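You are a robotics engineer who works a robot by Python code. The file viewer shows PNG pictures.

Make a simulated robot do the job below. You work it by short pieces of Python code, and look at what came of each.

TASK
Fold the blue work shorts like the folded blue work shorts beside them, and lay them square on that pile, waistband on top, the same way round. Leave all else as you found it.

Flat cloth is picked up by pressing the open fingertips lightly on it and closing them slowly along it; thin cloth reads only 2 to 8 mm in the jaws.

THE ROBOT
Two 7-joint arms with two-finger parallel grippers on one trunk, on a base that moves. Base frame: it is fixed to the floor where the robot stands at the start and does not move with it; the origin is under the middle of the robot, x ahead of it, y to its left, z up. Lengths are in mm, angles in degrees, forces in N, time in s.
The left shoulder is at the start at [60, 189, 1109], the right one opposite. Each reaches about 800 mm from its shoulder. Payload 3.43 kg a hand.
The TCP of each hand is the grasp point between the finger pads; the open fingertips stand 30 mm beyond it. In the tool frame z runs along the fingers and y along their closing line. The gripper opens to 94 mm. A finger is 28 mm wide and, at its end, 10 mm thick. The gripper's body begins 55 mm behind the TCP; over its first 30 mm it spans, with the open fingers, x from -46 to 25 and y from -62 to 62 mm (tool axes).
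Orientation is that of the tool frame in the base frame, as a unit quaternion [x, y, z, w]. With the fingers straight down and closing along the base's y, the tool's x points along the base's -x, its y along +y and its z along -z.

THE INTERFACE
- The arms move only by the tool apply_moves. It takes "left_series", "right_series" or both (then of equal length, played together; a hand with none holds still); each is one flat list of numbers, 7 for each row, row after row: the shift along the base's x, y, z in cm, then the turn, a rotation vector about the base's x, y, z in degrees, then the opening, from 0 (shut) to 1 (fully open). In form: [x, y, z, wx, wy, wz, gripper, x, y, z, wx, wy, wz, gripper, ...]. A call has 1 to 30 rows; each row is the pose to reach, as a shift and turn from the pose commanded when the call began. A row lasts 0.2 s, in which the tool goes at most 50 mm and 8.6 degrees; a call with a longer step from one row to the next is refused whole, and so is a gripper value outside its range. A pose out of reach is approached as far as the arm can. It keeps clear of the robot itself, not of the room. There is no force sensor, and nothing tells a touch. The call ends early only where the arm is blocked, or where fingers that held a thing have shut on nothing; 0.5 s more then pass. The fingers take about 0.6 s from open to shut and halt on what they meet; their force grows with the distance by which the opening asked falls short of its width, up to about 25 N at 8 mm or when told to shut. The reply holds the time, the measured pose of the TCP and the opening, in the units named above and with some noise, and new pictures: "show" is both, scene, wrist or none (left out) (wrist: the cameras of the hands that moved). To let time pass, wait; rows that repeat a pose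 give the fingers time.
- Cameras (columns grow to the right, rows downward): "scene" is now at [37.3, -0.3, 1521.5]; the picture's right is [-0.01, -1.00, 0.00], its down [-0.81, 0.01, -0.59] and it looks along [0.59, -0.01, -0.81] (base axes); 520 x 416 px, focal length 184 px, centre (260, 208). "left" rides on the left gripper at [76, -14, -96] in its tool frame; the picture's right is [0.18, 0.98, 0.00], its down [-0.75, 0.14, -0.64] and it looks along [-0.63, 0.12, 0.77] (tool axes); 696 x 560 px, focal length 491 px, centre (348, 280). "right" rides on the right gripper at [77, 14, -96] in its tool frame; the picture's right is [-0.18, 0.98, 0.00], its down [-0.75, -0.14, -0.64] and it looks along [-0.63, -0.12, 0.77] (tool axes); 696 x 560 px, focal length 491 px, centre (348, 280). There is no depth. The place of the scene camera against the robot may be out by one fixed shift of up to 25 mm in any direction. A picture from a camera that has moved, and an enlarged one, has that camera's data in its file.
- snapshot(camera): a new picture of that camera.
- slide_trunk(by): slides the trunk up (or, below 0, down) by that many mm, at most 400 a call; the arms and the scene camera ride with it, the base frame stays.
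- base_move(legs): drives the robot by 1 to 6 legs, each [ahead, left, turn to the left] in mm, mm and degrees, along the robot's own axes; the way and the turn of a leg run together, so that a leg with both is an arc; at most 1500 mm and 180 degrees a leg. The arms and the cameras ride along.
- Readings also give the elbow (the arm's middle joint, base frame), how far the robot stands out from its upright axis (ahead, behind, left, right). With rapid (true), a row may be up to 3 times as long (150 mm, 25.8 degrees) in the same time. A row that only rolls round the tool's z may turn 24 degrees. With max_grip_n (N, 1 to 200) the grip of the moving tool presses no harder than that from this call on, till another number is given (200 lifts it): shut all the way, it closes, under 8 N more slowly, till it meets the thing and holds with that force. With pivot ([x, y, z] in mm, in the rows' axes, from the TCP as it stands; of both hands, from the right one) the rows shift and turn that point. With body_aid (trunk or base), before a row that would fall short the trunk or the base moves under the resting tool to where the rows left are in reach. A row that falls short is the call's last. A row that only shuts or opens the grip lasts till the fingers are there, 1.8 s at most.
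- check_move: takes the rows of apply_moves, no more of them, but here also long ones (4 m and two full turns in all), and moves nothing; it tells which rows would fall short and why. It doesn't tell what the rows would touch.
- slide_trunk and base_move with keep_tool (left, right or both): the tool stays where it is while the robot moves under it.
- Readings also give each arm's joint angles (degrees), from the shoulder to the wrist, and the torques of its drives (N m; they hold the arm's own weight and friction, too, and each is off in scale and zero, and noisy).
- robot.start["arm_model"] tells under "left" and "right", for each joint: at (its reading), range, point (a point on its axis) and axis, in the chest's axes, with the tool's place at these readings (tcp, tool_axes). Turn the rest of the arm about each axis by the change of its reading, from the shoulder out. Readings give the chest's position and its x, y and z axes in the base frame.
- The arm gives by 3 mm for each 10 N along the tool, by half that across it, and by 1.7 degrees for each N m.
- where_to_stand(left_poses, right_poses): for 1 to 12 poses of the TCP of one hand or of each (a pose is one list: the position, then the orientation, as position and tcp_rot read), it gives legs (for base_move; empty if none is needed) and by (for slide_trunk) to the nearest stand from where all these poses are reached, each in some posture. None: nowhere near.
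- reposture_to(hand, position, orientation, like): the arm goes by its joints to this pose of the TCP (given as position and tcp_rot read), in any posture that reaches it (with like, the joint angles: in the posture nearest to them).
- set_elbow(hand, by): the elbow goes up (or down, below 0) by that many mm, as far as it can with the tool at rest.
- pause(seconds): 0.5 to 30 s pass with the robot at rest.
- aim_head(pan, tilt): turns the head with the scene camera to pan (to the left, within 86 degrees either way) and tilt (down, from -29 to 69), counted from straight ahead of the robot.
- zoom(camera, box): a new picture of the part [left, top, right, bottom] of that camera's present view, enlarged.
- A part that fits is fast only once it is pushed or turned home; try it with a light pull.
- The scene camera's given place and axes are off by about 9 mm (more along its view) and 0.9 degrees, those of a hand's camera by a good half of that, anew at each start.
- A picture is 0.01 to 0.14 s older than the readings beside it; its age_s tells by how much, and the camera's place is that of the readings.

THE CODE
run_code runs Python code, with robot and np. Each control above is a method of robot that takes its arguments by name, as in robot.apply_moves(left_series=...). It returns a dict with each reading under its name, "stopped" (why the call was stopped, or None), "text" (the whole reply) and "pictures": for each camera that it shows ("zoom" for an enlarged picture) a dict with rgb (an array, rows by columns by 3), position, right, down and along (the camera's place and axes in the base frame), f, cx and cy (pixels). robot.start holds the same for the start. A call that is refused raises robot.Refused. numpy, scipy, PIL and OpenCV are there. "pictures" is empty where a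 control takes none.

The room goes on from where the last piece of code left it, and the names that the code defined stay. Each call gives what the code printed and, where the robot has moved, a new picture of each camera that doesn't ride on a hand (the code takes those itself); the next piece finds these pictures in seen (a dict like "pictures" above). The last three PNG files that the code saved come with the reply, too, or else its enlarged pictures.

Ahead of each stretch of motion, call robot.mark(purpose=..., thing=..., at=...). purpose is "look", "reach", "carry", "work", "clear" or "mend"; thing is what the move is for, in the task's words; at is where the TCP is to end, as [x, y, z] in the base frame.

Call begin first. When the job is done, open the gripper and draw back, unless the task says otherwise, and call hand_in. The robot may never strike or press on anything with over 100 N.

Request:
begin()

```text
The code runs in /workdir/runs/start0.
time_s: 0.0
left_position: [493.6, 291.6, 1018.5]
left_tcp_rot: [0.001, 1.0, 0.003, 0.004]
left_opening: 94.0
left_joint angles: [13.2, 27.0, 12.8, 84.9, -0.2, 54.9, -13.2]
left_joint torques: [0.91, -15.08, -9.89, -3.17, -0.07, 0.2, 0.04]
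left_elbow: [255.2, 235.1, 1350.0]
right_position: [327.3, -121.6, 1075.0]
right_tcp_rot: [0.0, 1.0, -0.003, -0.005]
right_opening: 94.0
right_joint angles: [-14.2, -5.3, 13.1, 120.0, -0.1, 52.7, 14.3]
right_joint torques: [0.17, -6.19, -5.59, -4.55, 0.0, 0.07, -0.04]
right_elbow: [100.0, -179.0, 1419.0]
trunk travel left (down, up): [-681.0, 309.0]
robot x, y, heading: [1.6, 3.4, 0.1]
stands out: [540.0, 230.0, 350.0, 270.0]
chest position: [1.3, 0.5, 1108.5]
chest axes: [[1.0, 0.0, -0.0013], [0.0, 1.0, -0.0004], [0.0013, 0.0004, 1.0]]
head pan, tilt: [-0.6, 54.0]
at 0 s; pictures: scene
```

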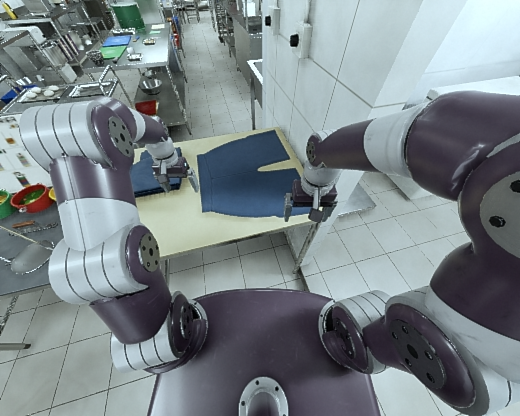

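```python
import numpy as np
from PIL import Image
print(robot.start.keys())
print({k:v for k,v in robot.start.items() if k not in('pictures','arm_model','text')})
z=robot.zoom(camera="scene",box=[110,110,330,286])
Image.fromarray(z['pictures']['zoom']['rgb']).save('z0.png')
print({k:v for k,v in z['pictures']['zoom'].items() if k!='rgb'}, z['pictures']['zoom']['rgb'].shape)
l=robot.snapshot(camera="left"); Image.fromarray(l['pictures']['left']['rgb']).save('l0.png')
r=robot.snapshot(camera="right"); Image.fromarray(r['pictures']['right']['rgb']).save('r0.png')
print({k:v for k,v in l['pictures']['left'].items() if k!='rgb'})
print({k:v for k,v in r['pictures']['right'].items() if k!='rgb'})
```

```text
dict_keys(['stopped', 'text', 'time_s', 'left_position', 'left_tcp_rot', 'left_opening', 'left_joint angles', 'left_joint torques', 'left_elbow', 'right_position', 'right_tcp_rot', 'right_opening', 'right_joint angles', 'right_joint torques', 'right_elbow', 'trunk travel left (down, up)', 'robot x, y, heading', 'stands out', 'chest position', 'chest axes', 'head pan, tilt', 'pictures', 'arm_model'])
{'stopped': None, 'time_s': 0.0, 'left_position': [493.6, 291.6, 1018.5], 'left_tcp_rot': [0.001, 1.0, 0.003, 0.004], 'left_opening': 94.0, 'left_joint angles': [13.2, 27.0, 12.8, 84.9, -0.2, 54.9, -13.2], 'left_joint torques': [0.91, -15.08, -9.89, -3.17, -0.07, 0.2, 0.04], 'left_elbow': [255.2, 235.1, 1350.0], 'right_position': [327.3, -121.6, 1075.0], 'right_tcp_rot': [0.0, 1.0, -0.003, -0.005], 'right_opening': 94.0, 'right_joint angles': [-14.2, -5.3, 13.1, 120.0, -0.1, 52.7, 14.3], 'right_joint torques': [0.17, -6.19, -5.59, -4.55, 0.0, 0.07, -0.04], 'right_elbow': [100.0, -179.0, 1419.0], 'trunk travel left (down, up)': [-681.0, 309.0], 'robot x, y, heading': [1.6, 3.4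, 0.1], 'stands out': [540.0, 230.0, 350.0, 270.0], 'chest position': [1.3, 0.5, 1108.5], 'chest axes': [[1.0, 0.0, -0.0013], [0.0, 1.0, -0.0004], [0.0013, 0.0004, 1.0]], 'head pan, tilt': [-0.6, 54.0]}
{'position': array([ 3.7300e+01, -3.0000e-01,  1.5215e+03]), 'right': array([-9.8e-03, -1.0e+00,  4.0e-04]), 'down': array([-0.8094,  0.0077, -0.5872]), 'along': array([ 0.5872, -0.0061, -0.8094]), 'f': 436.0, 'cx': 354.5, 'cy': 231.6, 'age_s': 0.111} (416, 520, 3)
{'position': array([ 416.6,  279.7, 1114.9]), 'right': array([-0.1817,  0.9834,  0.0045]), 'down': array([0.7504, 0.1357, 0.6469]), 'along': array([ 0.6356,  0.1209, -0.7625]), 'f': 490.7, 'cx': 348.0, 'cy': 280.0, 'age_s': 0.095}
{'position': array([ 251.7, -106.4, 1172.7]), 'right': array([ 0.185 ,  0.9828, -0.0054]), 'down': array([ 0.7605, -0.1397,  0.6342]), 'along': array([ 0.6225, -0.1215, -0.7731]), 'f': 490.7, 'cx': 348.0, 'cy': 280.0, 'age_s': 0.099}
at 0 s; pictures: z0.png, l0.png, r0.png
```

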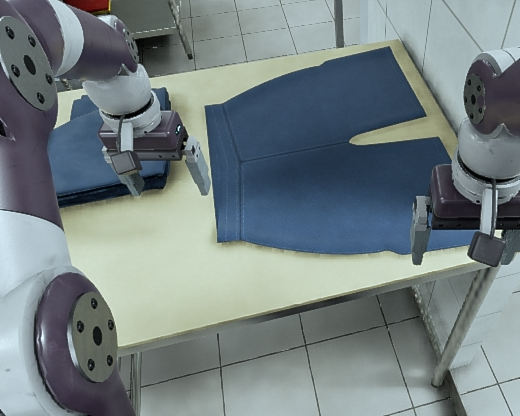

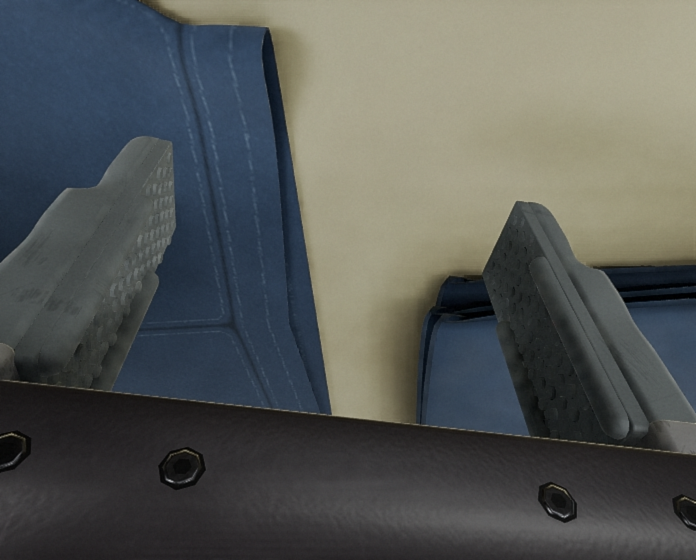

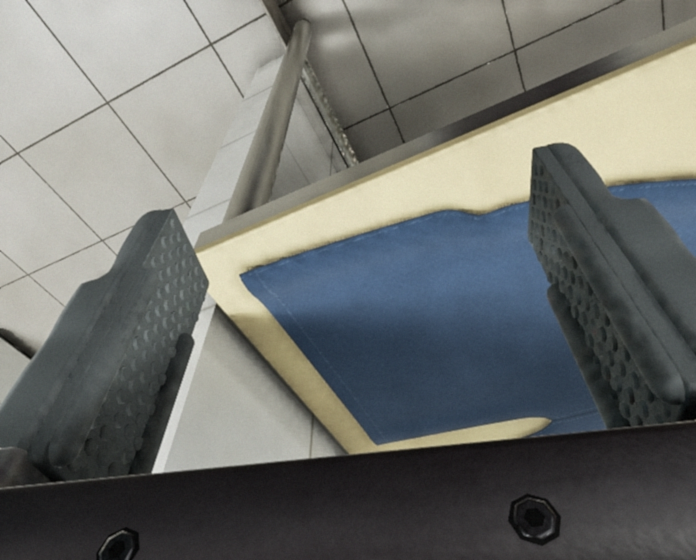

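```python
S0=robot.snapshot(camera="scene")['pictures']['scene']
L0=l['pictures']['left'];R0=r['pictures']['right']
z1=robot.zoom(camera="scene",box=[120,135,207,205])['pictures']['zoom']
Image.fromarray(z1['rgb']).resize((1040,832),Image.LANCZOS).save('z1.png')
z2=robot.zoom(camera="scene",box=[185,120,320,228])['pictures']['zoom']
Image.fromarray(z2['rgb']).resize((1040,832),Image.LANCZOS).save('z2.png')
print(robot.start['arm_model'])
```

```text
{'left': {'at': [13.22, 26.97, 12.81, 84.88, -0.22, 54.86, -13.22], 'range': [[-129.0, 129.0], [-18.0, 155.0], [-26.0, 95.0], [2.0, 147.0], [-164.0, 164.0], [-115.0, 55.0], [-172.0, 172.0]], 'point': [[58.7, 188.4, -99.4], [58.6, 188.4, 0.6], [128.5, 204.8, 142.2], [253.2, 234.1, 242.2], [341.7, 254.9, 221.6], [489.1, 289.5, 117.2], [489.7, 289.9, 47.2]], 'axis': [[-0.0013, -0.0004, 1.0], [-0.2287, 0.9735, 0.0001], [-0.2287, 0.9735, 0.0001], [-0.2287, 0.9735, 0.0001], [-0.8015, -0.1884, 0.5675], [-0.2266, 0.974, 0.0032], [-0.0088, -0.0053, 0.9999]], 'slides': [False, False, False, False, False, False, False], 'tcp': [490.9, 290.6, -87.8], 'tool_axes': [[-1.0, 0.0022, -0.0088], [0.0021, 1.0, 0.0054], [0.0088, 0.0053, -0.9999]]}, 'right': {'at': [-14.15, -5.26, 13.11, 120.03, -0.15, 52.67, 14.29], 'range': [[-129.0, 129.0], [-18.0, 155.0], [-26.0, 95.0], [2.0, 147.0], [-164.0, 164.0], [-115.0, 55.0], [-172.0, 172.0]], 'point': [[58.7, -189.3, -99.6], [58.6, -189.3, 0.4], [44.2, -192.9, 158.5], [98.4, -179.3, 311.1], [185.3, -157.4, 285.4], [326.2, -121.8, 172.7], [325.7, -122.1, 102.7]], 'axis': [[0.0013, 0.0004, -1.0], [-0.2445, 0.9696, 0.0001], [-0.2445, 0.9696, 0.0001], [-0.2445, 0.9696, 0.0001], [0.7661, 0.1933, -0.613], [-0.2461, 0.9693, -0.002], [-0.0076, -0.004, -1.0]], 'slides': [False, False, False, False, False, False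, False], 'tcp': [324.6, -122.6, -32.3], 'tool_axes': [[-1.0, 0.0008, 0.0076], [0.0007, 1.0, -0.004], [-0.0076, -0.004, -1.0]]}}
at 0 s; pictures: z1.png, z2.png
```

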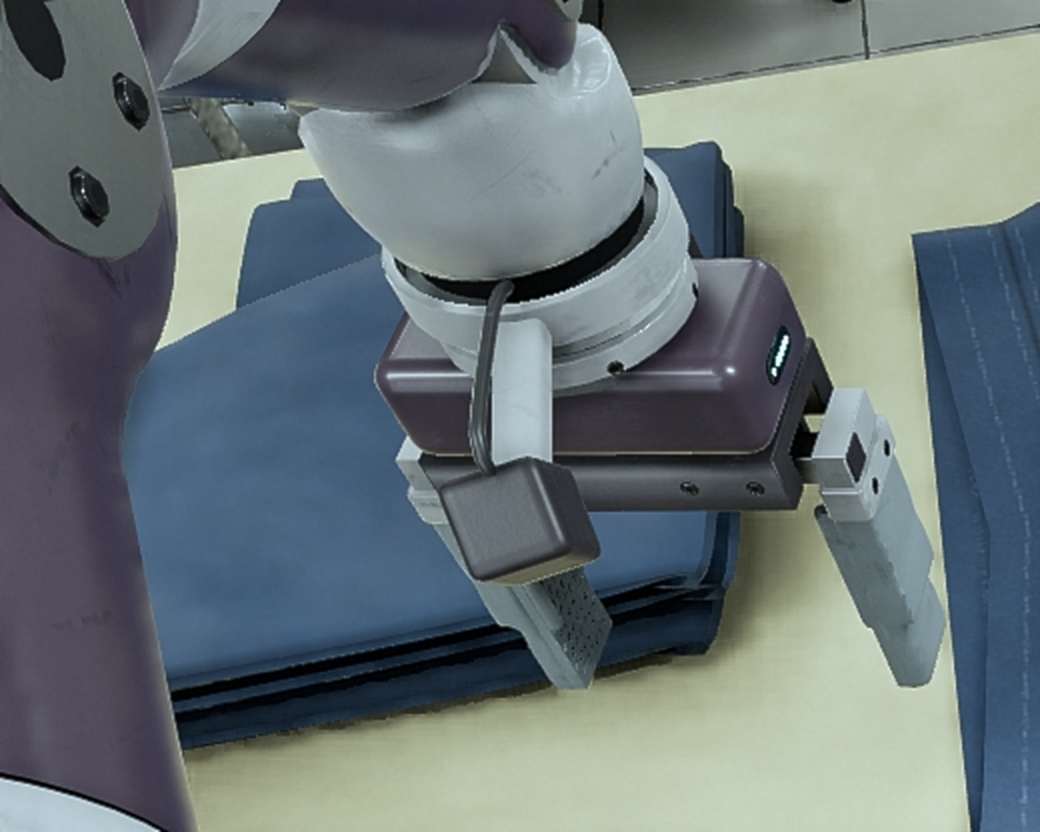

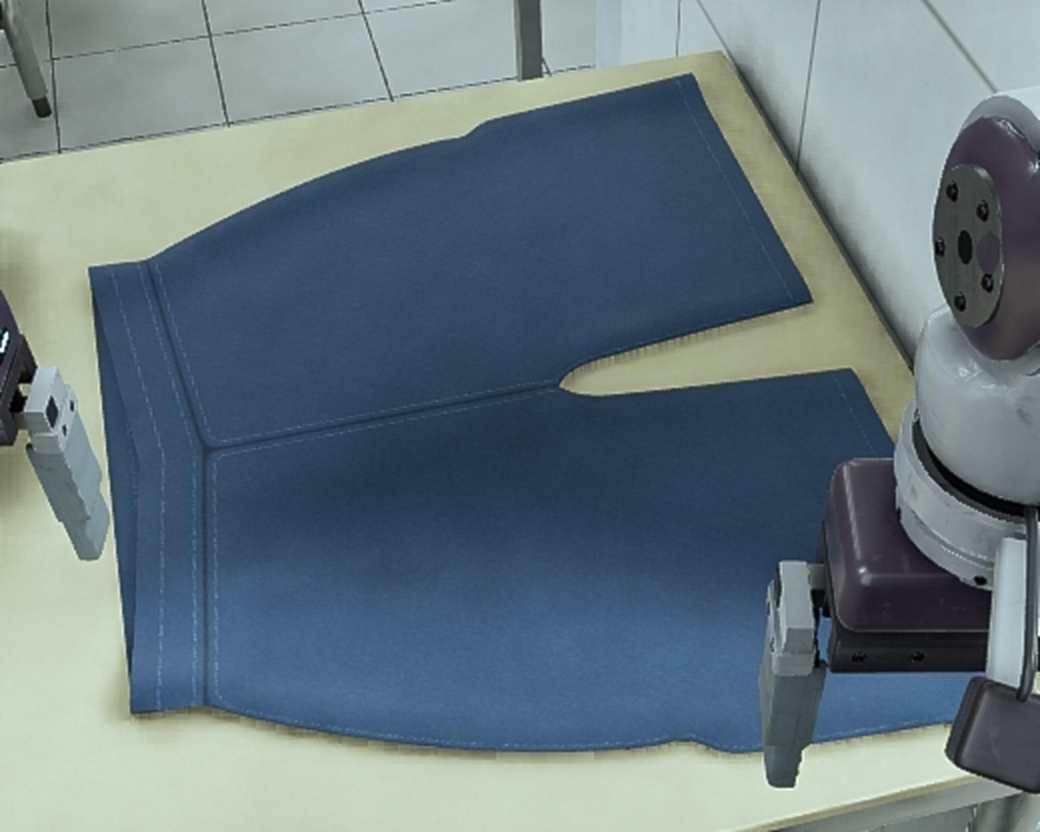

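```python
def ray(c,u,v):
    d=np.array(c['along'])+(u-c['cx'])/c['f']*np.array(c['right'])+(v-c['cy'])/c['f']*np.array(c['down'])
    return np.array(c['position'],float),d/np.linalg.norm(d)
def tri(*rs):
    A=np.zeros((3,3));b=np.zeros(3)
    for o,d in rs:
        M=np.eye(3)-np.outer(d,d);A+=M;b+=M@o
    p=np.linalg.solve(A,b)
    return p,[np.linalg.norm(np.cross(p-o,d)) for o,d in rs]
def onz(c,u,v,z):
    o,d=ray(c,u,v);return o+d*(z-o[2])/d[2]
def proj(c,p):
    q=np.array(p,float)-c['position'];w=q@c['along']
    return np.array([c['cx']+c['f']*(q@c['right'])/w,c['cy']+c['f']*(q@c['down'])/w])
np.set_printoptions(precision=1,suppress=True)
print(tri(ray(z2,131/2,713/2),ray(L0,268,28)))
print(tri(ray(z2,208/2,450/2),ray(L0,232,326)))
print(tri(ray(z2,205/2,705/2),ray(L0,182,24)))
print(tri(ray(z2,560/2,385/2),ray(R0,551,424)))
print(tri(ray(z2,853/2,369/2),ray(R0,378,443)))
print(tri(ray(z2,692/2,738/2),ray(R0,480,215)))
```

```text
(array([486.2, 249.9, 863.9]), [np.float64(7.069778554646587), np.float64(7.069778554646708)])
(array([720.2, 240.4, 836.3]), [np.float64(4.608178742554944), np.float64(4.608178742555255)])
(array([493.4, 209.6, 859.7]), [np.float64(7.0925855477784046), np.float64(7.092585547778485)])
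(array([728.5,  11.2, 878.6]), [np.float64(11.381500389465119), np.float64(11.381500389465142)])
(array([ 778.5, -183.7,  847.6]), [np.float64(15.781551430604345), np.float64(15.781551430604367)])
(array([419.3, -60.7, 932.6]), [np.float64(6.514347444157554), np.float64(6.514347444157682)])
at 0 s; pictures: none, as the robot has not moved
```

```python
from scipy.spatial.transform import Rotation as Rot
from PIL import ImageDraw
st=robot.start
def toolpt(pos,q,p): return np.array(pos)+Rot.from_quat(q).apply(p)
zl=robot.zoom(camera="scene",box=[150,155,212.5,205])['pictures']['zoom']
zr=robot.zoom(camera="scene",box=[275,180,337.5,230])['pictures']['zoom']
for nm,c,h in(('zl',zl,'left'),('zr',zr,'right')):
    im=Image.fromarray(c['rgb']).resize((1040,832),Image.LANCZOS);d=ImageDraw.Draw(im)
    for sy in(-1,1):
        for x in(-7,7):
            for y in(47,57):
                p=toolpt(st[h+'_position'],st[h+'_tcp_rot'],[x,sy*y,30]);u,v=proj(c,p)*2
                d.ellipse([u-3,v-3,u+3,v+3],fill='red');
                print(nm,x,sy*y,round(u),round(v))
    im.save(nm+'.png')
```

```text
zl -7 -47 739 619
zl -7 -57 782 619
zl 7 -47 726 667
zl 7 -57 771 666
zl -7 47 326 620
zl -7 57 282 620
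zl 7 47 309 667
zl 7 57 264 667
zr -7 -47 656 675
zr -7 -57 710 675
zr 7 -47 670 741
zr 7 -57 726 740
zr -7 47 141 681
zr -7 57 86 682
zr 7 47 148 747
zr 7 57 92 747
at 0 s; pictures: zl.png, zr.png
```

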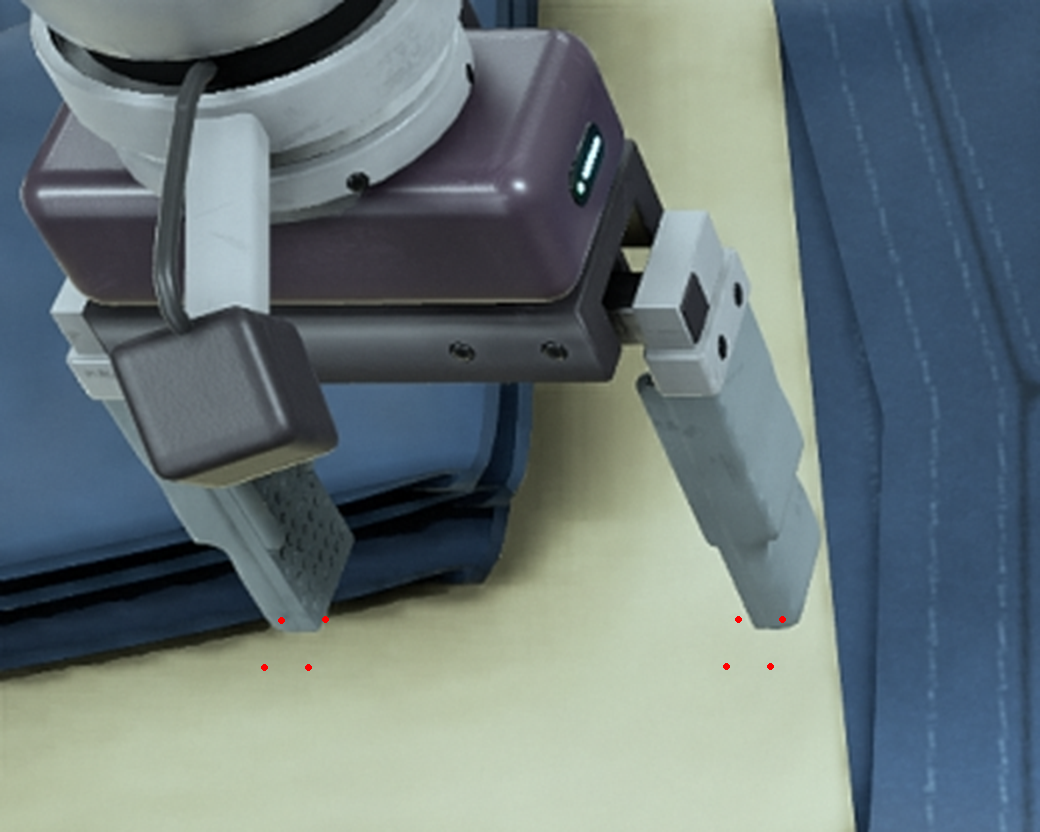

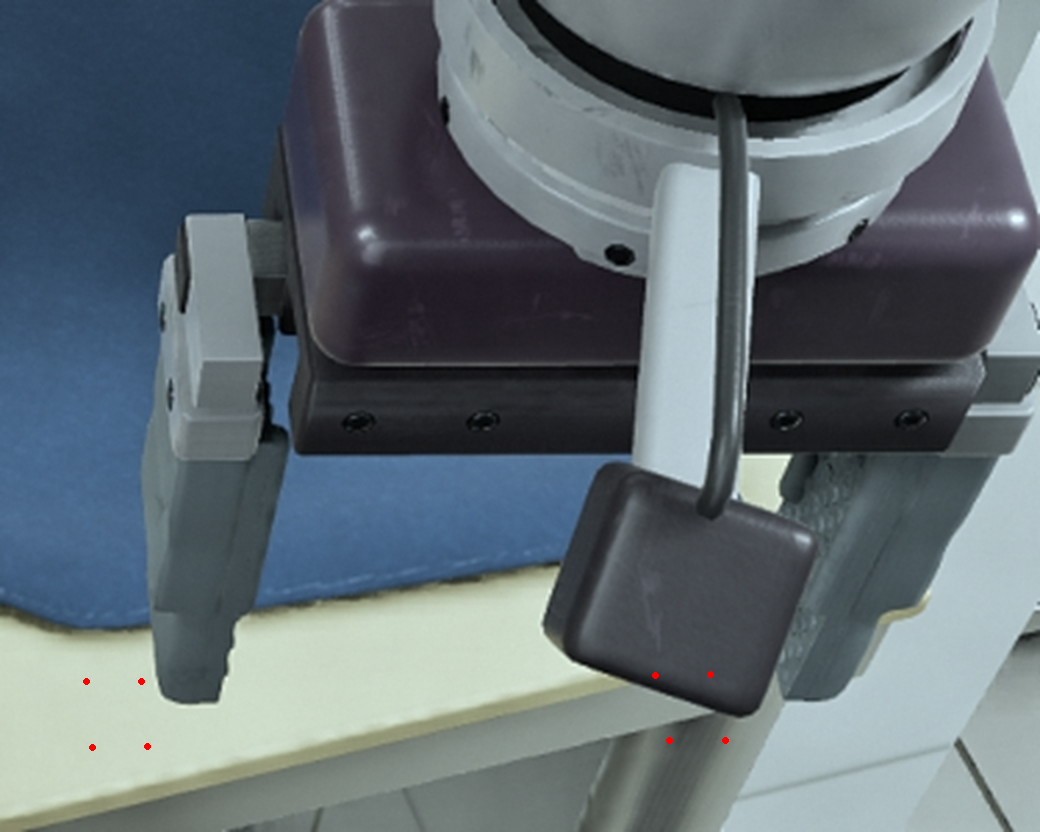

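```python
def Z(cam,box,name=None,s=2):
    c=robot.zoom(camera=cam,box=box)['pictures']['zoom']
    if name:
        h,w=c['rgb'].shape[:2]
        Image.fromarray(c['rgb']).resize((int(w*s),int(h*s)),Image.LANCZOS).save(name+'.png')
    return c
za=Z('scene',[130,180,330,340],'za')
zb=Z('scene',[0,100,200,260],'zb')
zc=Z('left',[380,220,696,474],'zc',1.5)
```

```text
at 0 s; pictures: za.png, zb.png, zc.png
```

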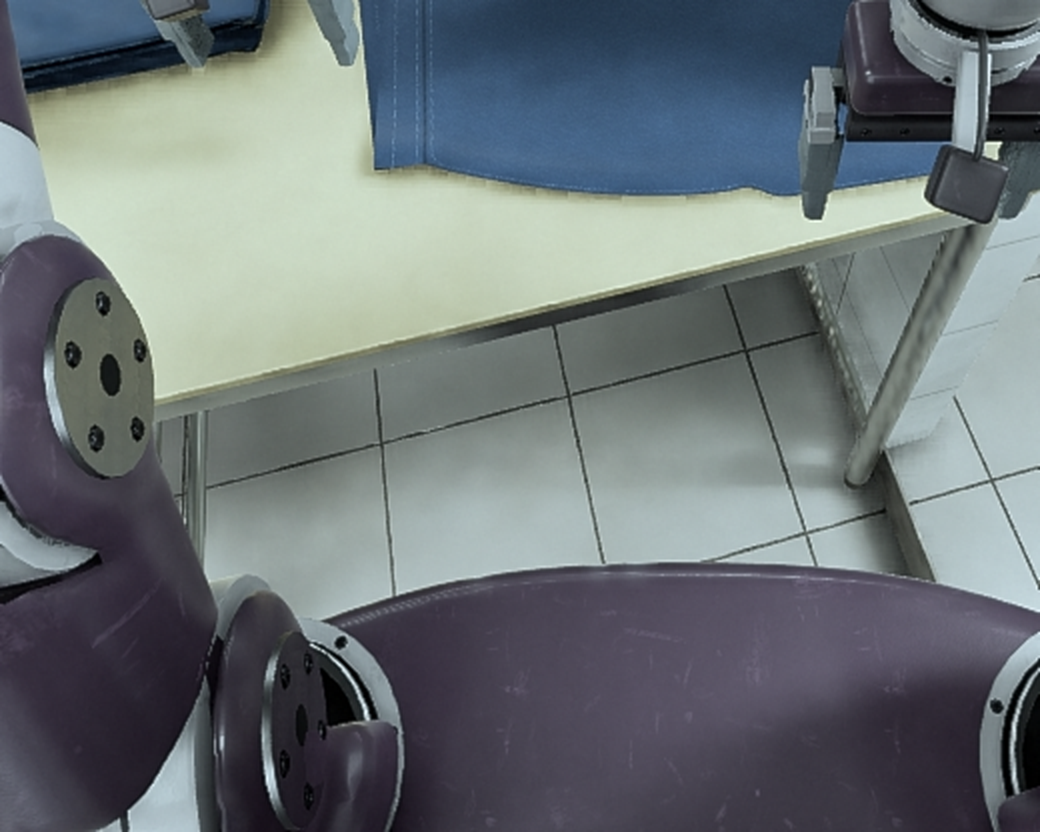

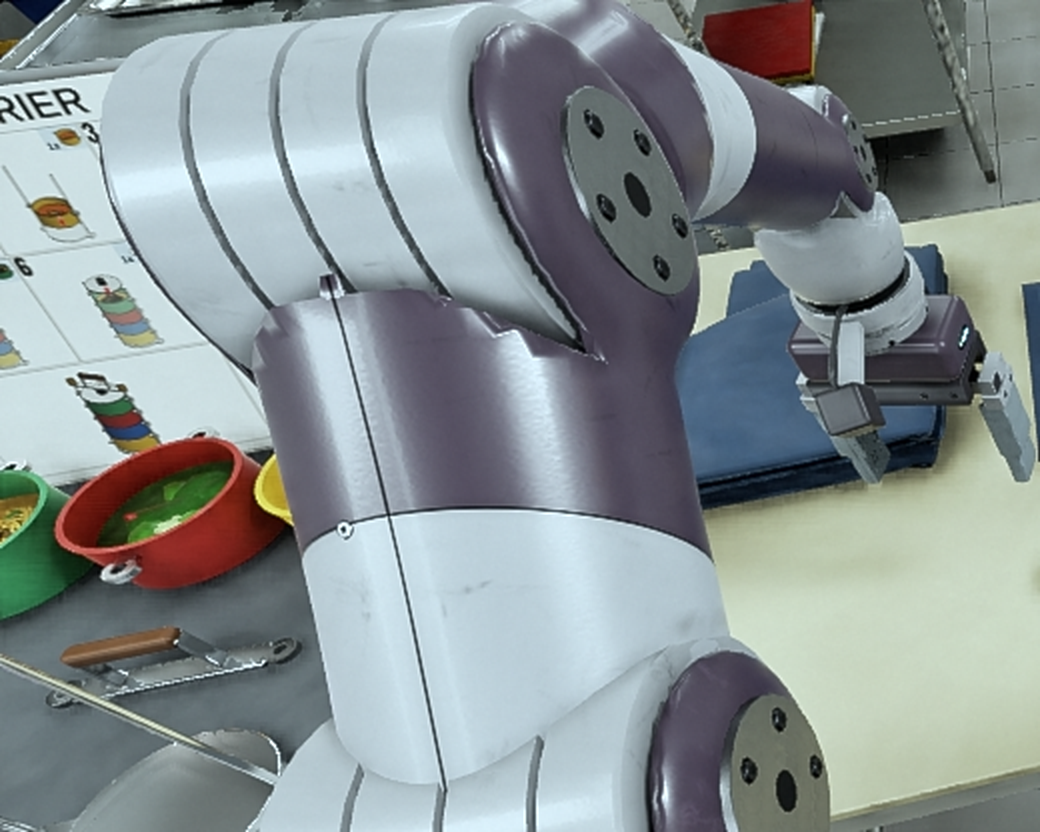

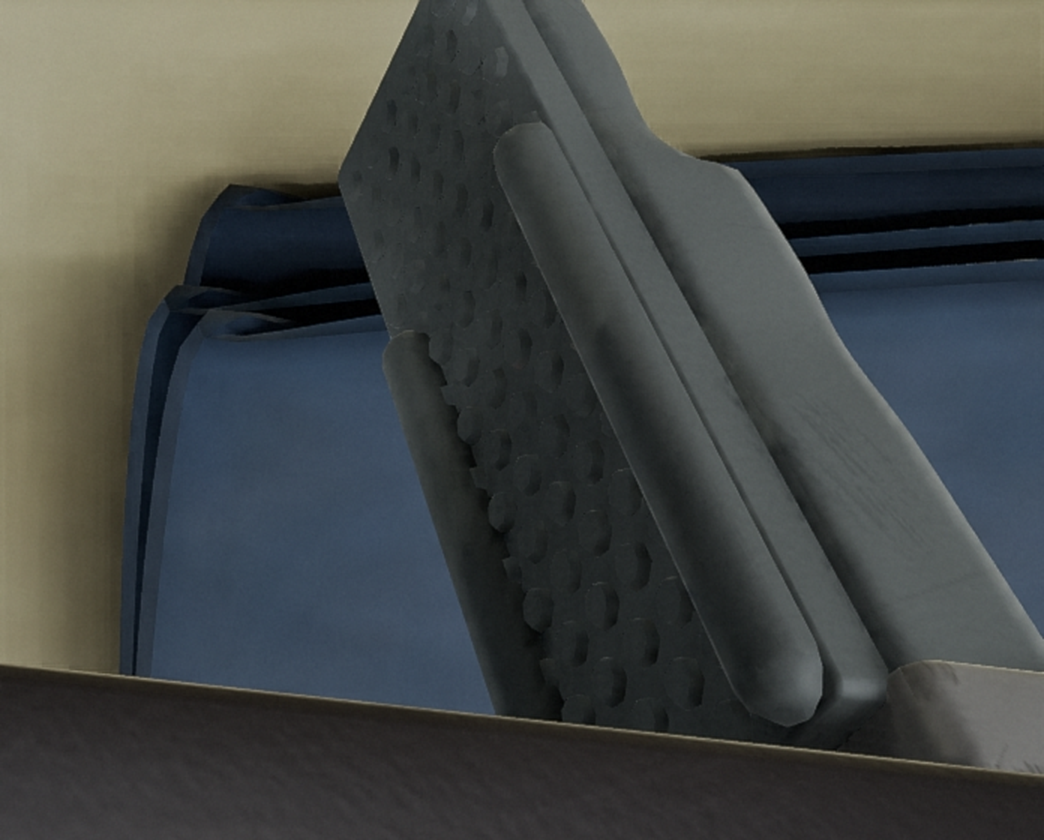

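```python
from scipy.optimize import least_squares
for uv in[(388,107),(513,50),(302,21)]: print(onz(R0,*uv,0))
for uv in[(569,396),(747,350),(807,533),(856,487)]: print(onz(za,uv[0]/2,uv[1]/2,0))
def adj(c,dp,dr):
    R=Rot.from_rotvec(np.radians(dr));c2=dict(c)
    c2['position']=np.array(c['position'])+dp
    for k in('right','down','along'):c2[k]=R.apply(c[k])
    return c2
lp=lambda p:toolpt(st['left_position'],st['left_tcp_rot'],p)
rp=lambda p:toolpt(st['right_position'],st['right_tcp_rot'],p)
known=[(zl,(299,631),lp([13,52,30])),(zl,(777,628),lp([13,-52,30])),(zr,(191,702),rp([13,52,30])),(zr,(812,700),rp([13,-52,30]))]
pairs=[(z2,(131,713),'L',(268,28),1),(z2,(208,450),'L',(232,326),1),(z2,(205,705),'L',(182,24),1),
(z2,(560,385),'R',(551,424),1),(z2,(853,369),'R',(378,443),1),(z2,(692,738),'R',(480,215),1),(zr,(928,598),'R',(200,233),1)]
def res(x):
    r=[]
    for c,uv,p in known:
        o,d=ray(adj(c,x[:3],x[3:6]),uv[0]/2,uv[1]/2);r+=list(np.cross(p-o,d)/3)
    for c,uv,h,uv2,_ in pairs:
        a=onz(adj(c,x[:3],x[3:6]),uv[0]/2,uv[1]/2,x[12])
        b=onz(adj(L0,0,x[6:9]) if h=='L' else adj(R0,0,x[9:12]),*uv2,x[12])
        r+=list((a-b)[:2]/4)
    r+=list(x[:3]/15)+list(x[3:6]/0.7)+list(x[6:12]/0.4)
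    return np.array(r)
s=least_squares(res,np.r_[np.zeros(12),860]);print(s.x.round(2),s.cost);print(res(s.x))
X=s.x
```

```text
[686.2 -97.1   0. ]
[610.7 193.8   0. ]
[ 467.5 -254.6    0. ]
[633.1 169.5   0. ]
[ 711.3 -128.1    0. ]
[ 413.8 -203.2    0. ]
[ 481.5 -285.7    0. ]
[  1.1  -0.9 -27.6   1.6  -0.1  -0.   -0.    0.2  -0.1  -0.8  -0.    0.2
 863.4] 18.80934687004628
[ 0.5 -0.7 -0.1 -0.  -0.3 -0.2  0.9  0.3  0.5  0.7  1.1 -0.   0.1  0.2
 -0.6 -0.5 -0.2  0.1 -0.6  0.6 -0.7 -0.1 -0.4  0.8  2.8 -3.2  0.1 -0.1
 -1.8  2.3 -0.1 -0.  -0.1  0.5 -0.3 -2.  -0.1  0.5]
at 0 s; pictures: none, as the robot has not moved
```

```python
pairs=pairs[:6]
fl=[(za,(747,350),'R',(388,107)),(za,(569,396),'R',(513,50)),(za,(856,487),'R',(302,21))]
def res2(x):
    r=list(res(x))
    for c,uv,h,uv2 in fl:
        a=onz(adj(c,x[:3],x[3:6]),uv[0]/2,uv[1]/2,0);b=onz(adj(R0,0,x[9:12]),*uv2,0)
        r+=list((a-b)[:2]/8)
    return np.array(r)
s=least_squares(res2,X);print(np.round(s.x,2).tolist(),s.cost);print(res2(s.x));X=s.x
def sc(c): return adj(c,X[:3],X[3:6])
zt=X[12]
P=lambda c,u,v,z=None,s=2:onz(sc(c),u/s,v/s,zt if z is None else z)
for n,uv in dict(wfar=(89,267),wnear=(131,713),junction=(208,450),crotch=(560,385),hemfar_out=(693,73),hemfar_in=(813,301),hemnear_in=(853,369),notchnear=(692,738),notchfar=(470,133),hipnear=(520,750),tab_far_r=(722,51),tab_far=(0,163),tab_r=(912,362)).items(): print(n,P(z2,*uv))
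print('hemnear_out',onz(adj(R0,0,X[9:12]),241,274,zt))
print('table near',P(za,156,402),P(za,920,207),onz(adj(R0,0,X[9:12]),200,233,zt))
print('pile',P(z1,705,652),P(z1,182,748),P(z1,716,143,zt+30),P(z1,295,182,zt+30),P(z1,255,207,zt+30))
print('leg',P(za,856,487,0),P(za,197,412,800),P(za,197,560,400),P(za,197,560,0))
```

```text
[1.15, 7.1, -17.57, 0.59, 0.27, 0.09, -0.09, 0.31, -0.15, -0.23, -0.16, -0.24, 862.92] 5.870141296189055
[ 0.6 -0.2  0.4  0.3 -0.2  0.1  0.6 -0.7  0.5 -0.4 -0.3 -0.2 -0.1  0.
 -0.7 -0.6 -0.3 -0.1 -1.3 -0.   0.8 -1.  -0.3 -0.4  0.1  0.5 -1.2  0.8
  0.4  0.1 -0.2  0.8 -0.4 -0.6 -0.4 -0.6  0.7  0.1  0.6  0.4 -0.1  0.2]
wfar [860.8 350.8 862.9]
wnear [479.1 254.2 862.9]
junction [679.4 240.8 862.9]
crotch [734.4  18.9 862.9]
hemfar_out [1092.7  -87.7  862.9]
hemfar_in [ 814.2 -154.4  862.9]
hemnear_in [ 745.9 -173.5  862.9]
notchnear [458.2 -51.9 862.9]
notchfar [1015.3   87.7  862.9]
hipnear [451.9  40.6 862.9]
tab_far_r [1123.8 -113.   862.9]
tab_far [984.9 442.1 862.9]
tab_r [ 751.9 -213.   862.9]
hemnear_out [ 480.5 -241.8  862.9]
table near [285.3 372.  862.9] [ 436.7 -181.7  862.9] [ 436.4 -259.5  862.9]
pile [608.1 383.2 862.9] [563.2 570.  862.9] [888.2 436.7 892.9] [864.  619.2 892.9] [846.7 630.7 892.9]
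leg [ 469.5 -258.4    0. ] [301.3 374.2 800. ] [285.1 536.  400. ] [374.5 727.8   0. ]
at 0 s; pictures: none, as the robot has not moved
```

```python
TH=np.radians(14.3)
U=np.array([np.cos(TH),np.sin(TH),0]);V=np.array([-np.sin(TH),np.cos(TH),0]);Zv=np.array([0,0,1.])
def T(p): p=np.array(p);return np.array([p@U,p@V,p[2]])
def B(t): return t[0]*U+t[1]*V+t[2]*Zv
for n,uv in dict(wfar=(89,267),wnear=(131,713),junction=(208,450),crotch=(560,385),hemfar_out=(693,73),hemfar_in=(813,301),hemnear_in=(853,369),notchnear=(692,738),notchfar=(470,133),hipnear=(520,750),tab_far_r=(722,51),tab_r=(912,362)).items(): print(n,T(P(z2,*uv)))
for uv in[(380,257),(160,350),(255,207),(237,305),(295,182),(716,143),(700,575),(172,690)]: print(uv,T(P(z1,*uv,zt+20)),T(P(z1,*uv,zt+40)))
AM=st['arm_model']
def fk(h,q):
    m=AM[h];R=np.eye(3);t=np.zeros(3);pts=[]
    for i in range(7):
        a=np.array(m['axis'][i]);p=np.array(m['point'][i])
        pts.append(R@p+t)
        Ri=Rot.from_rotvec(a/np.linalg.norm(a)*np.radians(q[i]-m['at'][i])).as_matrix()
        t=R@(p-Ri@p)+t;R=R@Ri
    return R@np.array(m['tcp'])+t,R@np.array(m['tool_axes']).T,np.array(pts)
def ik(h,p,R,q0=None):
    m=AM[h];lo,hi=np.array(m['range']).T
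    q0=np.array(m['at']) if q0 is None else np.array(q0)
    q0=np.clip(q0,lo+.5,hi-.5)
    def f(q):
        a,b,_=fk(h,q);return np.r_[a-p,200*Rot.from_matrix(b@R.T).as_rotvec(),0.002*(q-q0)]
    s=least_squares(f,q0,bounds=(lo,hi));return s.x,np.linalg.norm(s.fun[:6])
R_down=np.diag([-1.,1,-1])
def Rt(yaw=0,pitch=0,roll=0):  # yaw about z first, then tilt fingers forward (pitch) and to the left (roll), robot axes
    return Rot.from_euler('x',roll,degrees=True).as_matrix()@Rot.from_euler('y',-pitch,degrees=True).as_matrix()@Rot.from_euler('z',yaw,degrees=True).as_matrix()@R_down
for dz in(-215,-300):
  for x in(180,220,260,300,600,650,700,750,800):
    out=[]
    for pit in(0,15,30,45):
        q,e=ik('right',np.array([x,-280,dz]),Rt(-90,pit));out.append(round(e))
    print(dz,x,out,q.round())
```

```text
wfar [920.8 127.3 862.9]
wnear [527.  128.  862.9]
junction [717.8  65.5 862.9]
crotch [ 716.3 -163.1  862.9]
hemfar_out [1037.2 -354.9  862.9]
hemfar_in [ 750.9 -350.7  862.9]
hemnear_in [ 680.  -352.3  862.9]
notchnear [ 431.2 -163.5  862.9]
notchfar [1005.5 -165.7  862.9]
hipnear [447.9 -72.2 862.9]
tab_far_r [1061.  -387.   862.9]
tab_r [ 676.  -392.2  862.9]
(380, 257) [939.8 351.3 882.9] [910.8 339.9 902.9]
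(160, 350) [900.6 437.4 882.9] [872.9 423.2 902.9]
(255, 207) [991.6 408.7 882.9] [960.9 395.4 902.9]
(237, 305) [922.6 408.9 882.9] [894.2 395.6 902.9]
(295, 182) [1005.7  393.   882.9] [974.6 380.2 902.9]
(716, 143) [983.7 207.2 882.9] [953.3 200.4 902.9]
(700, 575) [705.2 215.7 882.9] [683.8 208.7 902.9]
(172, 690) [697.  407.5 882.9] [675.8 394.3 902.9]
-215 180 [0, 0, 0, 0] [ 105.  -18.   77.  130.   85.   43. -104.]
-215 220 [0, 0, 0, 0] [ 80.  17.  52. 143. -55. -58.  52.]
-215 260 [0, 0, 0, 0] [ 58.   9.  56. 138. -44. -60.  67.]
-215 300 [0, 0, 0, 0] [ 43.   7.  56. 134. -35. -58.  77.]
-215 600 [3, 0, 0, 0] [ 13.  44.  16.  96. -25. -22. 104.]
-215 650 [25, 0, 0, 0] [ 12.  55.   5.  89. -33. -15. 113.]
-215 700 [49, 6, 0, 0] [ 10.  67.  -7.  79. -64.  -8. 146.]
-215 750 [77, 37, 2, 0] [ 9. 72.  2. 51. 34. 12. 50.]
-215 800 [109, 73, 41, 11] [  9.  97. -12.  20.  12.  30.  74.]
-300 180 [0, 0, 0, 0] [105.  42.  55. 127. -61. -51.  29.]
-300 220 [0, 0, 0, 0] [ 80.  33.  65. 121. -52. -62.  45.]
-300 260 [0, 0, 0, 0] [ 58.  27.  70. 117. -41. -67.  60.]
-300 300 [0, 0, 0, 0] [ 43.  24.  69. 114. -32. -66.  70.]
-300 600 [0, 0, 0, 0] [ 13.  56.  21.  86. -19. -28.  98.]
-300 650 [19, 0, 0, 0] [ 12.  65.  11.  78. -24. -20. 105.]
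-300 700 [47, 7, 0, 0] [ 10.  78.  -3.  69. -41. -11. 123.]
-300 750 [79, 44, 11, 10] [  9.  90. -12.  55. -89.  -6. 172.]
-300 800 [115, 81, 51, 26] [  8. 105. -12.  20.  16.  20.  69.]
at 0 s; pictures: none, as the robot has not moved
```

```python
from scipy.spatial.transform import Slerp
last=dict(st)
CMD={}
def sync(r=None,hands=('left','right')):
    r=r or last
    for h in hands:
        CMD[h]=[np.array(r[h+'_position'],float),Rot.from_quat(r[h+'_tcp_rot']),CMD[h][2] if h in CMD else 1.0]
sync(st)
def ease(n,a=0.5):
    t=np.arange(1,n+1)/n
    return (1-a)*t+a*(3*t**2-2*t**3)
def seg(start,p,R=None,g=None,n=10,a=0.6):
    p0,R0_,g0=start;R=R0_ if R is None else R;g=g0 if g is None else g
    sl=Slerp([0,1],Rot.concatenate([R0_,R]))
    return [[p0+(np.array(p)-p0)*s,sl(min(s,1.0)),g0+(g-g0)*s] for s in ease(n,a)]
def rows(h,path):
    p0,R0_,_=CMD[h];out=[]
    for p,R,g in path: out+=list((p-p0)/10)+list(np.degrees((R*R0_.inv()).as_rotvec()))+[float(np.clip(g,0,1))]
    return [float(x) for x in out]
def report(r):
    for h in('left','right'):
        print(h,'T',T(r[h+'_position']),'cmd-meas',(CMD[h][0]-np.array(r[h+'_position'])),'open',r[h+'_opening'],'q',r[h+'_joint angles'],'tq',r[h+'_joint torques'])
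    print('t',r['time_s'],'stopped',r['stopped'])
def go(left=None,right=None,check=False,**kw):
    global last
    a={}
    if left is not None:a['left_series']=rows('left',left)
    if right is not None:a['right_series']=rows('right',right)
    if check:
        print(robot.check_move(**a)['text']);return
    r=robot.apply_moves(**a,**kw);last=r
    if left is not None:CMD['left']=list(left[-1])
    if right is not None:CMD['right']=list(right[-1])
    report(r);return r
def RR(yaw=0,pitch=0,roll=0,head=14.3): return Rot.from_euler('z',head,degrees=True)*Rot.from_matrix(Rt(yaw,pitch,roll))
def snap(cam,name=None,s=1):
    c=robot.snapshot(camera=cam)['pictures'][cam]
    if name:
        h,w=c['rgb'].shape[:2];Image.fromarray(c['rgb']).resize((int(w*s),int(h*s)),Image.LANCZOS).save(name+'.png')
    return c
print('step edge',T(P(za,888,452,0)),T(P(za,935,580,0)),T(P(za,885,510,0)))
pl=seg(CMD['left'],[365,120,1018],RR(-90,head=0),0.5,n=19)
pr=seg(CMD['right'],[330,-130,1040],RR(-122,head=0),0.5,n=19)
go(pl,pr,check=True)
```

```text
step edge [ 428.7 -434.1    0. ] [ 237.2 -429.3    0. ] [ 347.8 -396.4    0. ]
every row is in reach
at 0 s; pictures: scene
```

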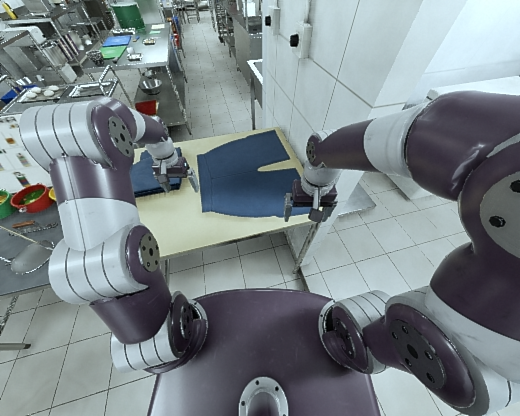

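```python
robot.mark(purpose="reach",thing="blue work shorts, near edge",at=[365,120,1018])
r=go(pl,pr)
S1=snap('scene');L1=snap('left','l1');R1=snap('right','r1')
z3=Z('scene',[90,120,220,224],'z3')
print(r['stands out'])
```

```text
left T [ 382.7   25.9 1019. ] cmd-meas [ 0.6  0.4 -1. ] open 47.0 q [-13.0, 2.7, 21.3, 113.6, -0.3, 42.4, -77.0] tq [0.88, -9.89, -8.0, -2.66, -0.11, 0.21, 0.04]
right T [ 286.5 -207.6 1041.2] cmd-meas [ 1.1  0.4 -1.2] open 47.0 q [-12.4, -4.0, 17.5, 122.2, -0.3, 44.0, 134.6] tq [0.62, -6.16, -5.62, -4.5, 0.02, -0.04, -0.07]
t 5.0 stopped None
[410.0, 230.0, 270.0, 270.0]
at 5 s; pictures: scene, l1.png, r1.png, z3.png
```

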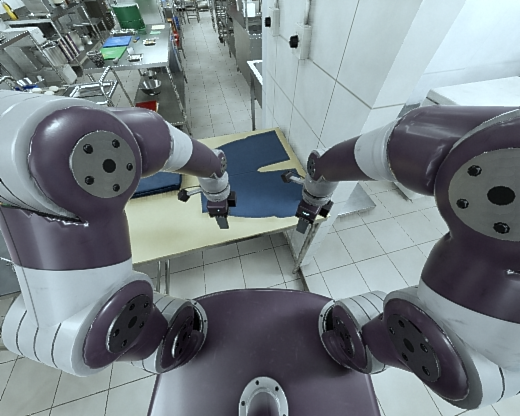

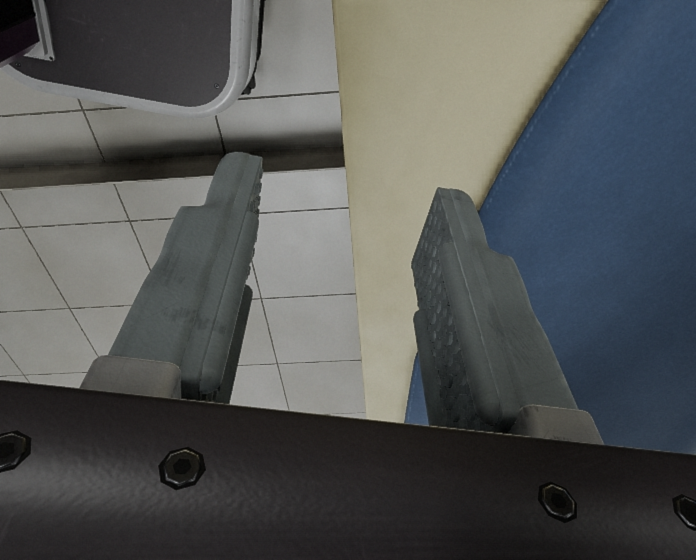

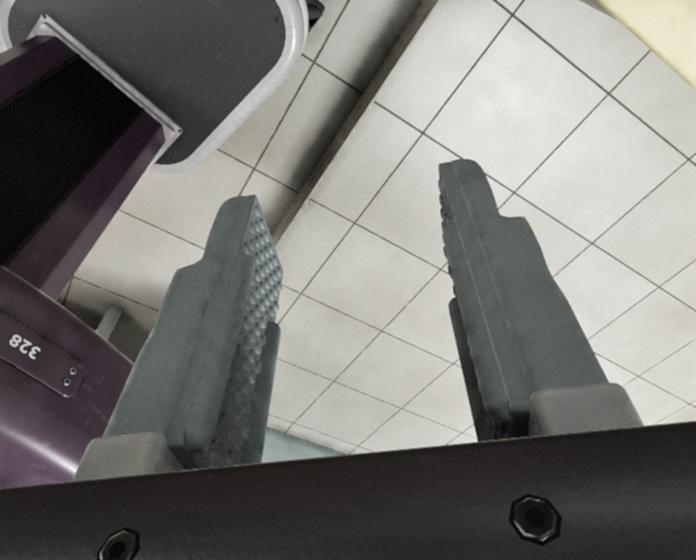

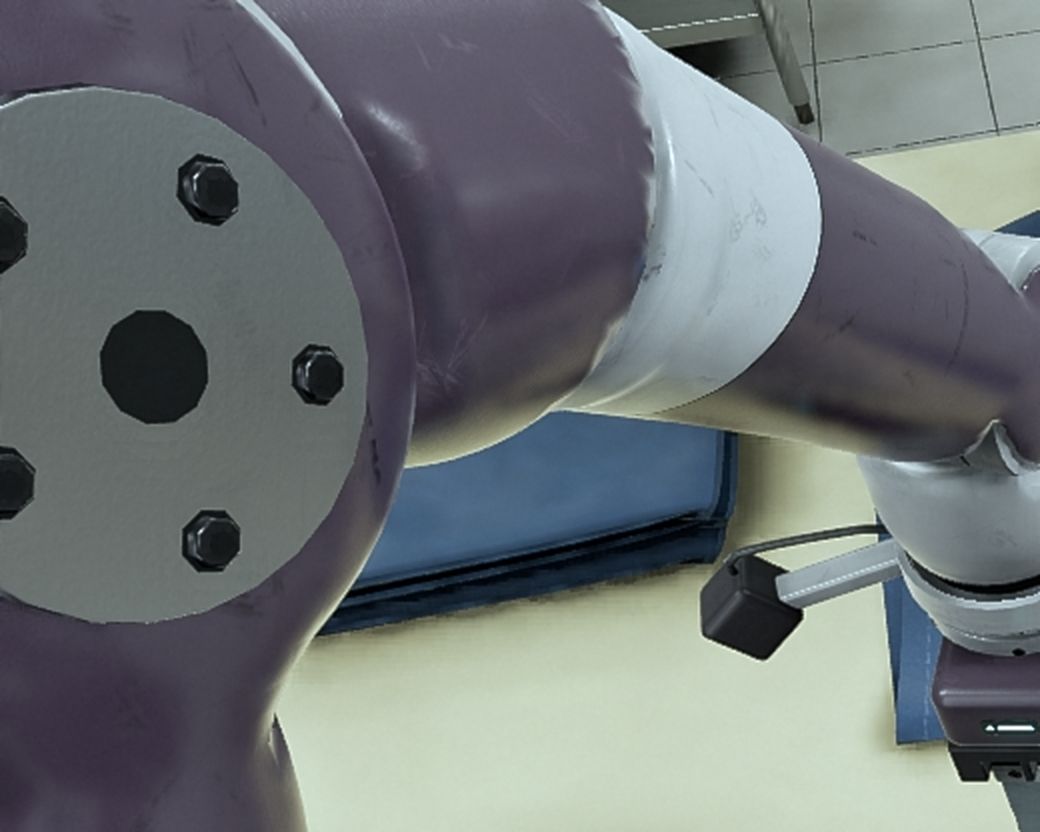

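```python
pc,e=tri(ray(R1,181,130),ray(L1,54,60));print('plate corner',pc,e)
zb_=pc[2]
for uv in[(44,16),(181,130),(160,125),(60,35),(303,20),(290,70),(240,120),(190,168)]: print(uv,onz(R1,*uv,zb_))
for uv in[(255,20),(240,85),(190,113),(100,102)]: print('L',uv,onz(L1,*uv,zb_))
def onplane(c,u,v,n,d0):
    o,d=ray(c,u,v);n=np.array(n);return o+d*(d0-o@n)/(d@n)
xc=onz(R1,160,125,zb_)[0]
for uv in[(160,125),(80,205),(10,275),(0,267),(60,300),(130,360)]:
    print(uv,[onplane(R1,*uv,[1,0,0],x) for x in(xc,60,140)])
print('table edge L1',T(onz(L1,333,0,zt)),T(onz(L1,366,418,zt)),'R1',T(onz(R1,600,0,zt)),T(onz(R1,696,83,zt)))
zs=Z('scene',[120,225,260,337],'zs')
```

```text
plate corner [-112.2 -139.5  218.4] [np.float64(4.926232147706118), np.float64(4.9262321477061155)]
(44, 16) [-120.3  133.   218.4]
(181, 130) [-117.7 -140.2  218.4]
(160, 125) [-139.1 -106.8  218.4]
(60, 35) [-128.6  100.6  218.4]
(303, 20) [ 195.6 -166.4  218.4]
(290, 70) [ 119.9 -207.1  218.4]
(240, 120) [ -18.  -205.1  218.4]
(190, 168) [-171.9 -200.2  218.4]
L (255, 20) [232.3 -12.4 218.4]
L (240, 85) [ 212.4 -122.7  218.4]
L (190, 113) [ 123.3 -190.6  218.4]
L (100, 102) [ -38.2 -199.5  218.4]
(160, 125) [array([-139.1, -106.8,  218.4]), array([ 60. , -93.7, 570.7]), array([140. , -88.4, 712.2])]
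(80, 205) [array([-139.1,  -84.7,  540.2]), array([ 60. , -80. , 769.2]), array([140. , -78.2, 861.3])]
(10, 275) [array([-139.1,  -73.4,  705.8]), array([ 60. , -73. , 871.4]), array([140. , -72.9, 938. ])]
(0, 267) [array([-139.1,  -60.6,  702.9]), array([ 60. , -65.2, 869.7]), array([140. , -67. , 936.7])]
(60, 300) [array([-139.1, -130.8,  701.5]), array([  60. , -108.5,  868.8]), array([140. , -99.5, 936. ])]
(130, 360) [array([-139.1, -235.6,  728.8]), array([  60. , -173.2,  885.6]), array([ 140. , -148.1,  948.6])]
table edge L1 [378.8  62.2 862.9] [ 379.3 -260.8  862.9] R1 [ 378.6 -296.9  862.9] [ 380.9 -374.2  862.9]
at 5 s; pictures: zs.png
```

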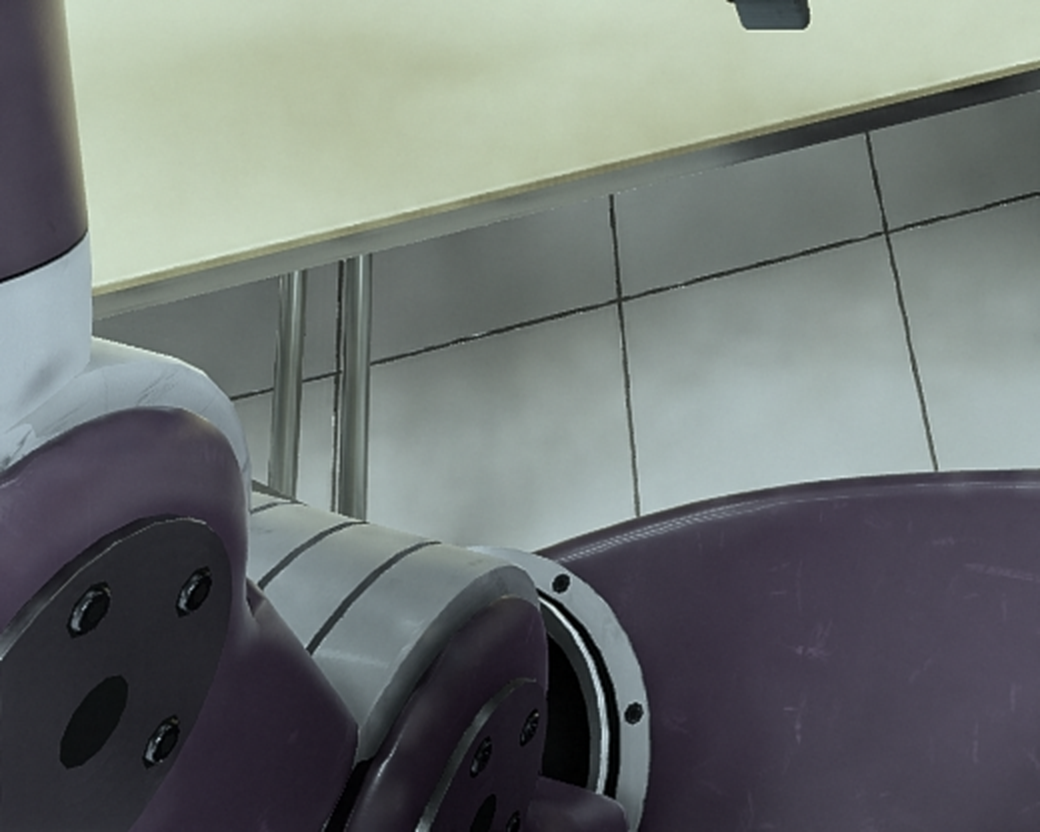

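```python
robot.mark(purpose="reach",thing="blue work shorts, near edge",at=list(B([515,110,1018])))
r=robot.slide_trunk(by=110,keep_tool="both");print(r['stopped'],r['chest position'],r['left_position'],r['right_position'])
r=robot.base_move(legs=[[148,5,14.2]]);last=r
print(r['text'])
sync(r);print(T(r['left_position']),T(r['right_position']),T(list(r['robot x, y, heading'][:2])+[0]))
S2=snap('scene');L2=snap('left','l2');R2=snap('right','r2')
```

```text
None [1.8, 0.0, 1217.9] [364.9, 119.2, 1018.0] [329.4, -130.6, 1040.0]
time_s: 9.3
left_position: [473.0, 226.9, 1019.1]
left_tcp_rot: [0.617, 0.787, 0.0, -0.002]
left_opening: 47.0
left_joint angles: [-13.0, 15.7, 27.8, 114.6, -0.4, 22.0, -76.8]
left_joint torques: [0.75, -11.95, -7.74, -1.26, -0.15, 0.17, 0.09]
left_elbow: [338.9, 224.0, 1462.9]
right_position: [500.1, -24.0, 1040.9]
right_tcp_rot: [0.808, 0.589, 0.0, 0.001]
right_opening: 47.0
right_joint angles: [-12.4, 9.7, 24.3, 125.0, -0.4, 20.9, 134.7]
right_joint torques: [0.09, -8.72, -5.78, -2.65, -0.01, -0.06, -0.01]
right_elbow: [383.1, -80.9, 1486.9]
trunk travel left (down, up): [-790.0, 200.0]
robot x, y, heading: [149.2, 23.5, 14.1]
stands out: [410.0, 250.0, 270.0, 270.0]
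chest position: [150.6, 23.2, 1218.0]
chest axes: [[0.9701, 0.2427, -0.0009], [-0.2427, 0.9701, 0.0001], [0.0009, 0.0001, 1.0]]
head pan, tilt: [-0.6, 54.0]
[ 514.4  103.  1019.1] [ 478.7 -146.8 1040.9] [150.4 -14.1   0. ]
at 9 s; pictures: scene, l2.png, r2.png
```

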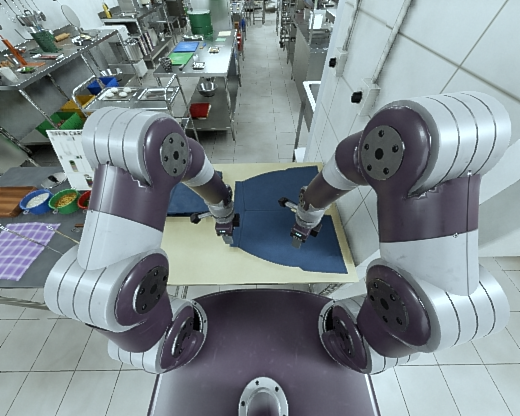

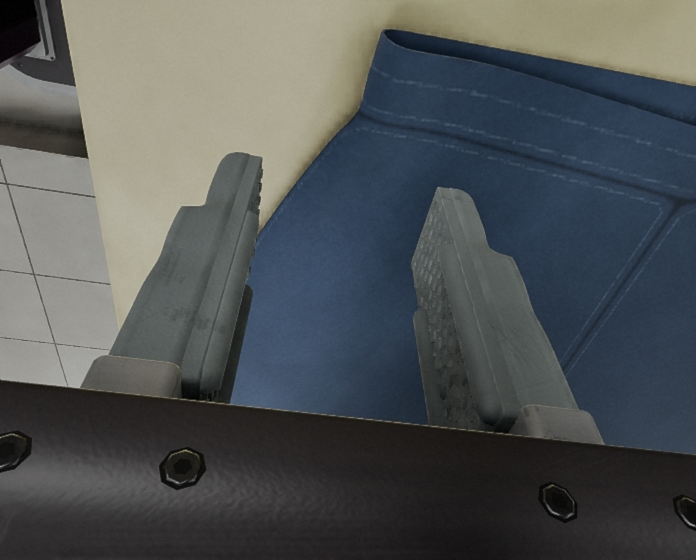

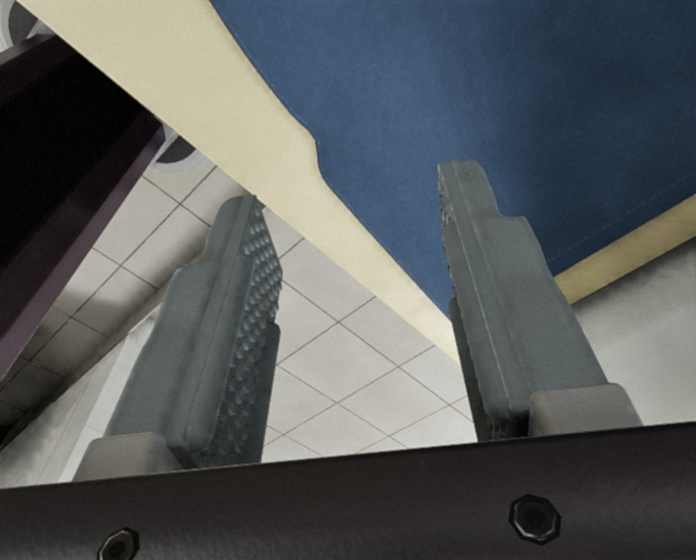

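```python
for n,a,b in[('corner',(268,28),(384,30)),('seam',(182,24),(359,110)),('junc',(232,326),(683,203))]:
    p,e=tri(ray(L0,*a),ray(L2,*b));print(n,T(p),np.round(e,1))
p,e=tri(ray(R0,480,215),ray(R2,316,139));print('notch',T(p),e)
p,e=tri(ray(R0,446,210),ray(R2,322,177));print('notch2',T(p),e)
z4=Z('scene',[215,155,385,291],'z4')
z5=Z('scene',[140,150,260,246],'z5')
z6=Z('scene',[100,230,260,358],'z6')
```

```text
corner [528.2 128.7 865.2] [0.5 0.5]
seam [524.   89.3 864.6] [0.6 0.6]
junc [725.   67.4 861.7] [0.4 0.4]
notch [ 433.8 -162.8  861.8] [np.float64(3.265137585613464), np.float64(3.265137585613546)]
notch2 [ 419.1 -183.6  861.8] [np.float64(2.5692506955554273), np.float64(2.5692506955554255)]
at 9 s; pictures: z4.png, z5.png, z6.png
```

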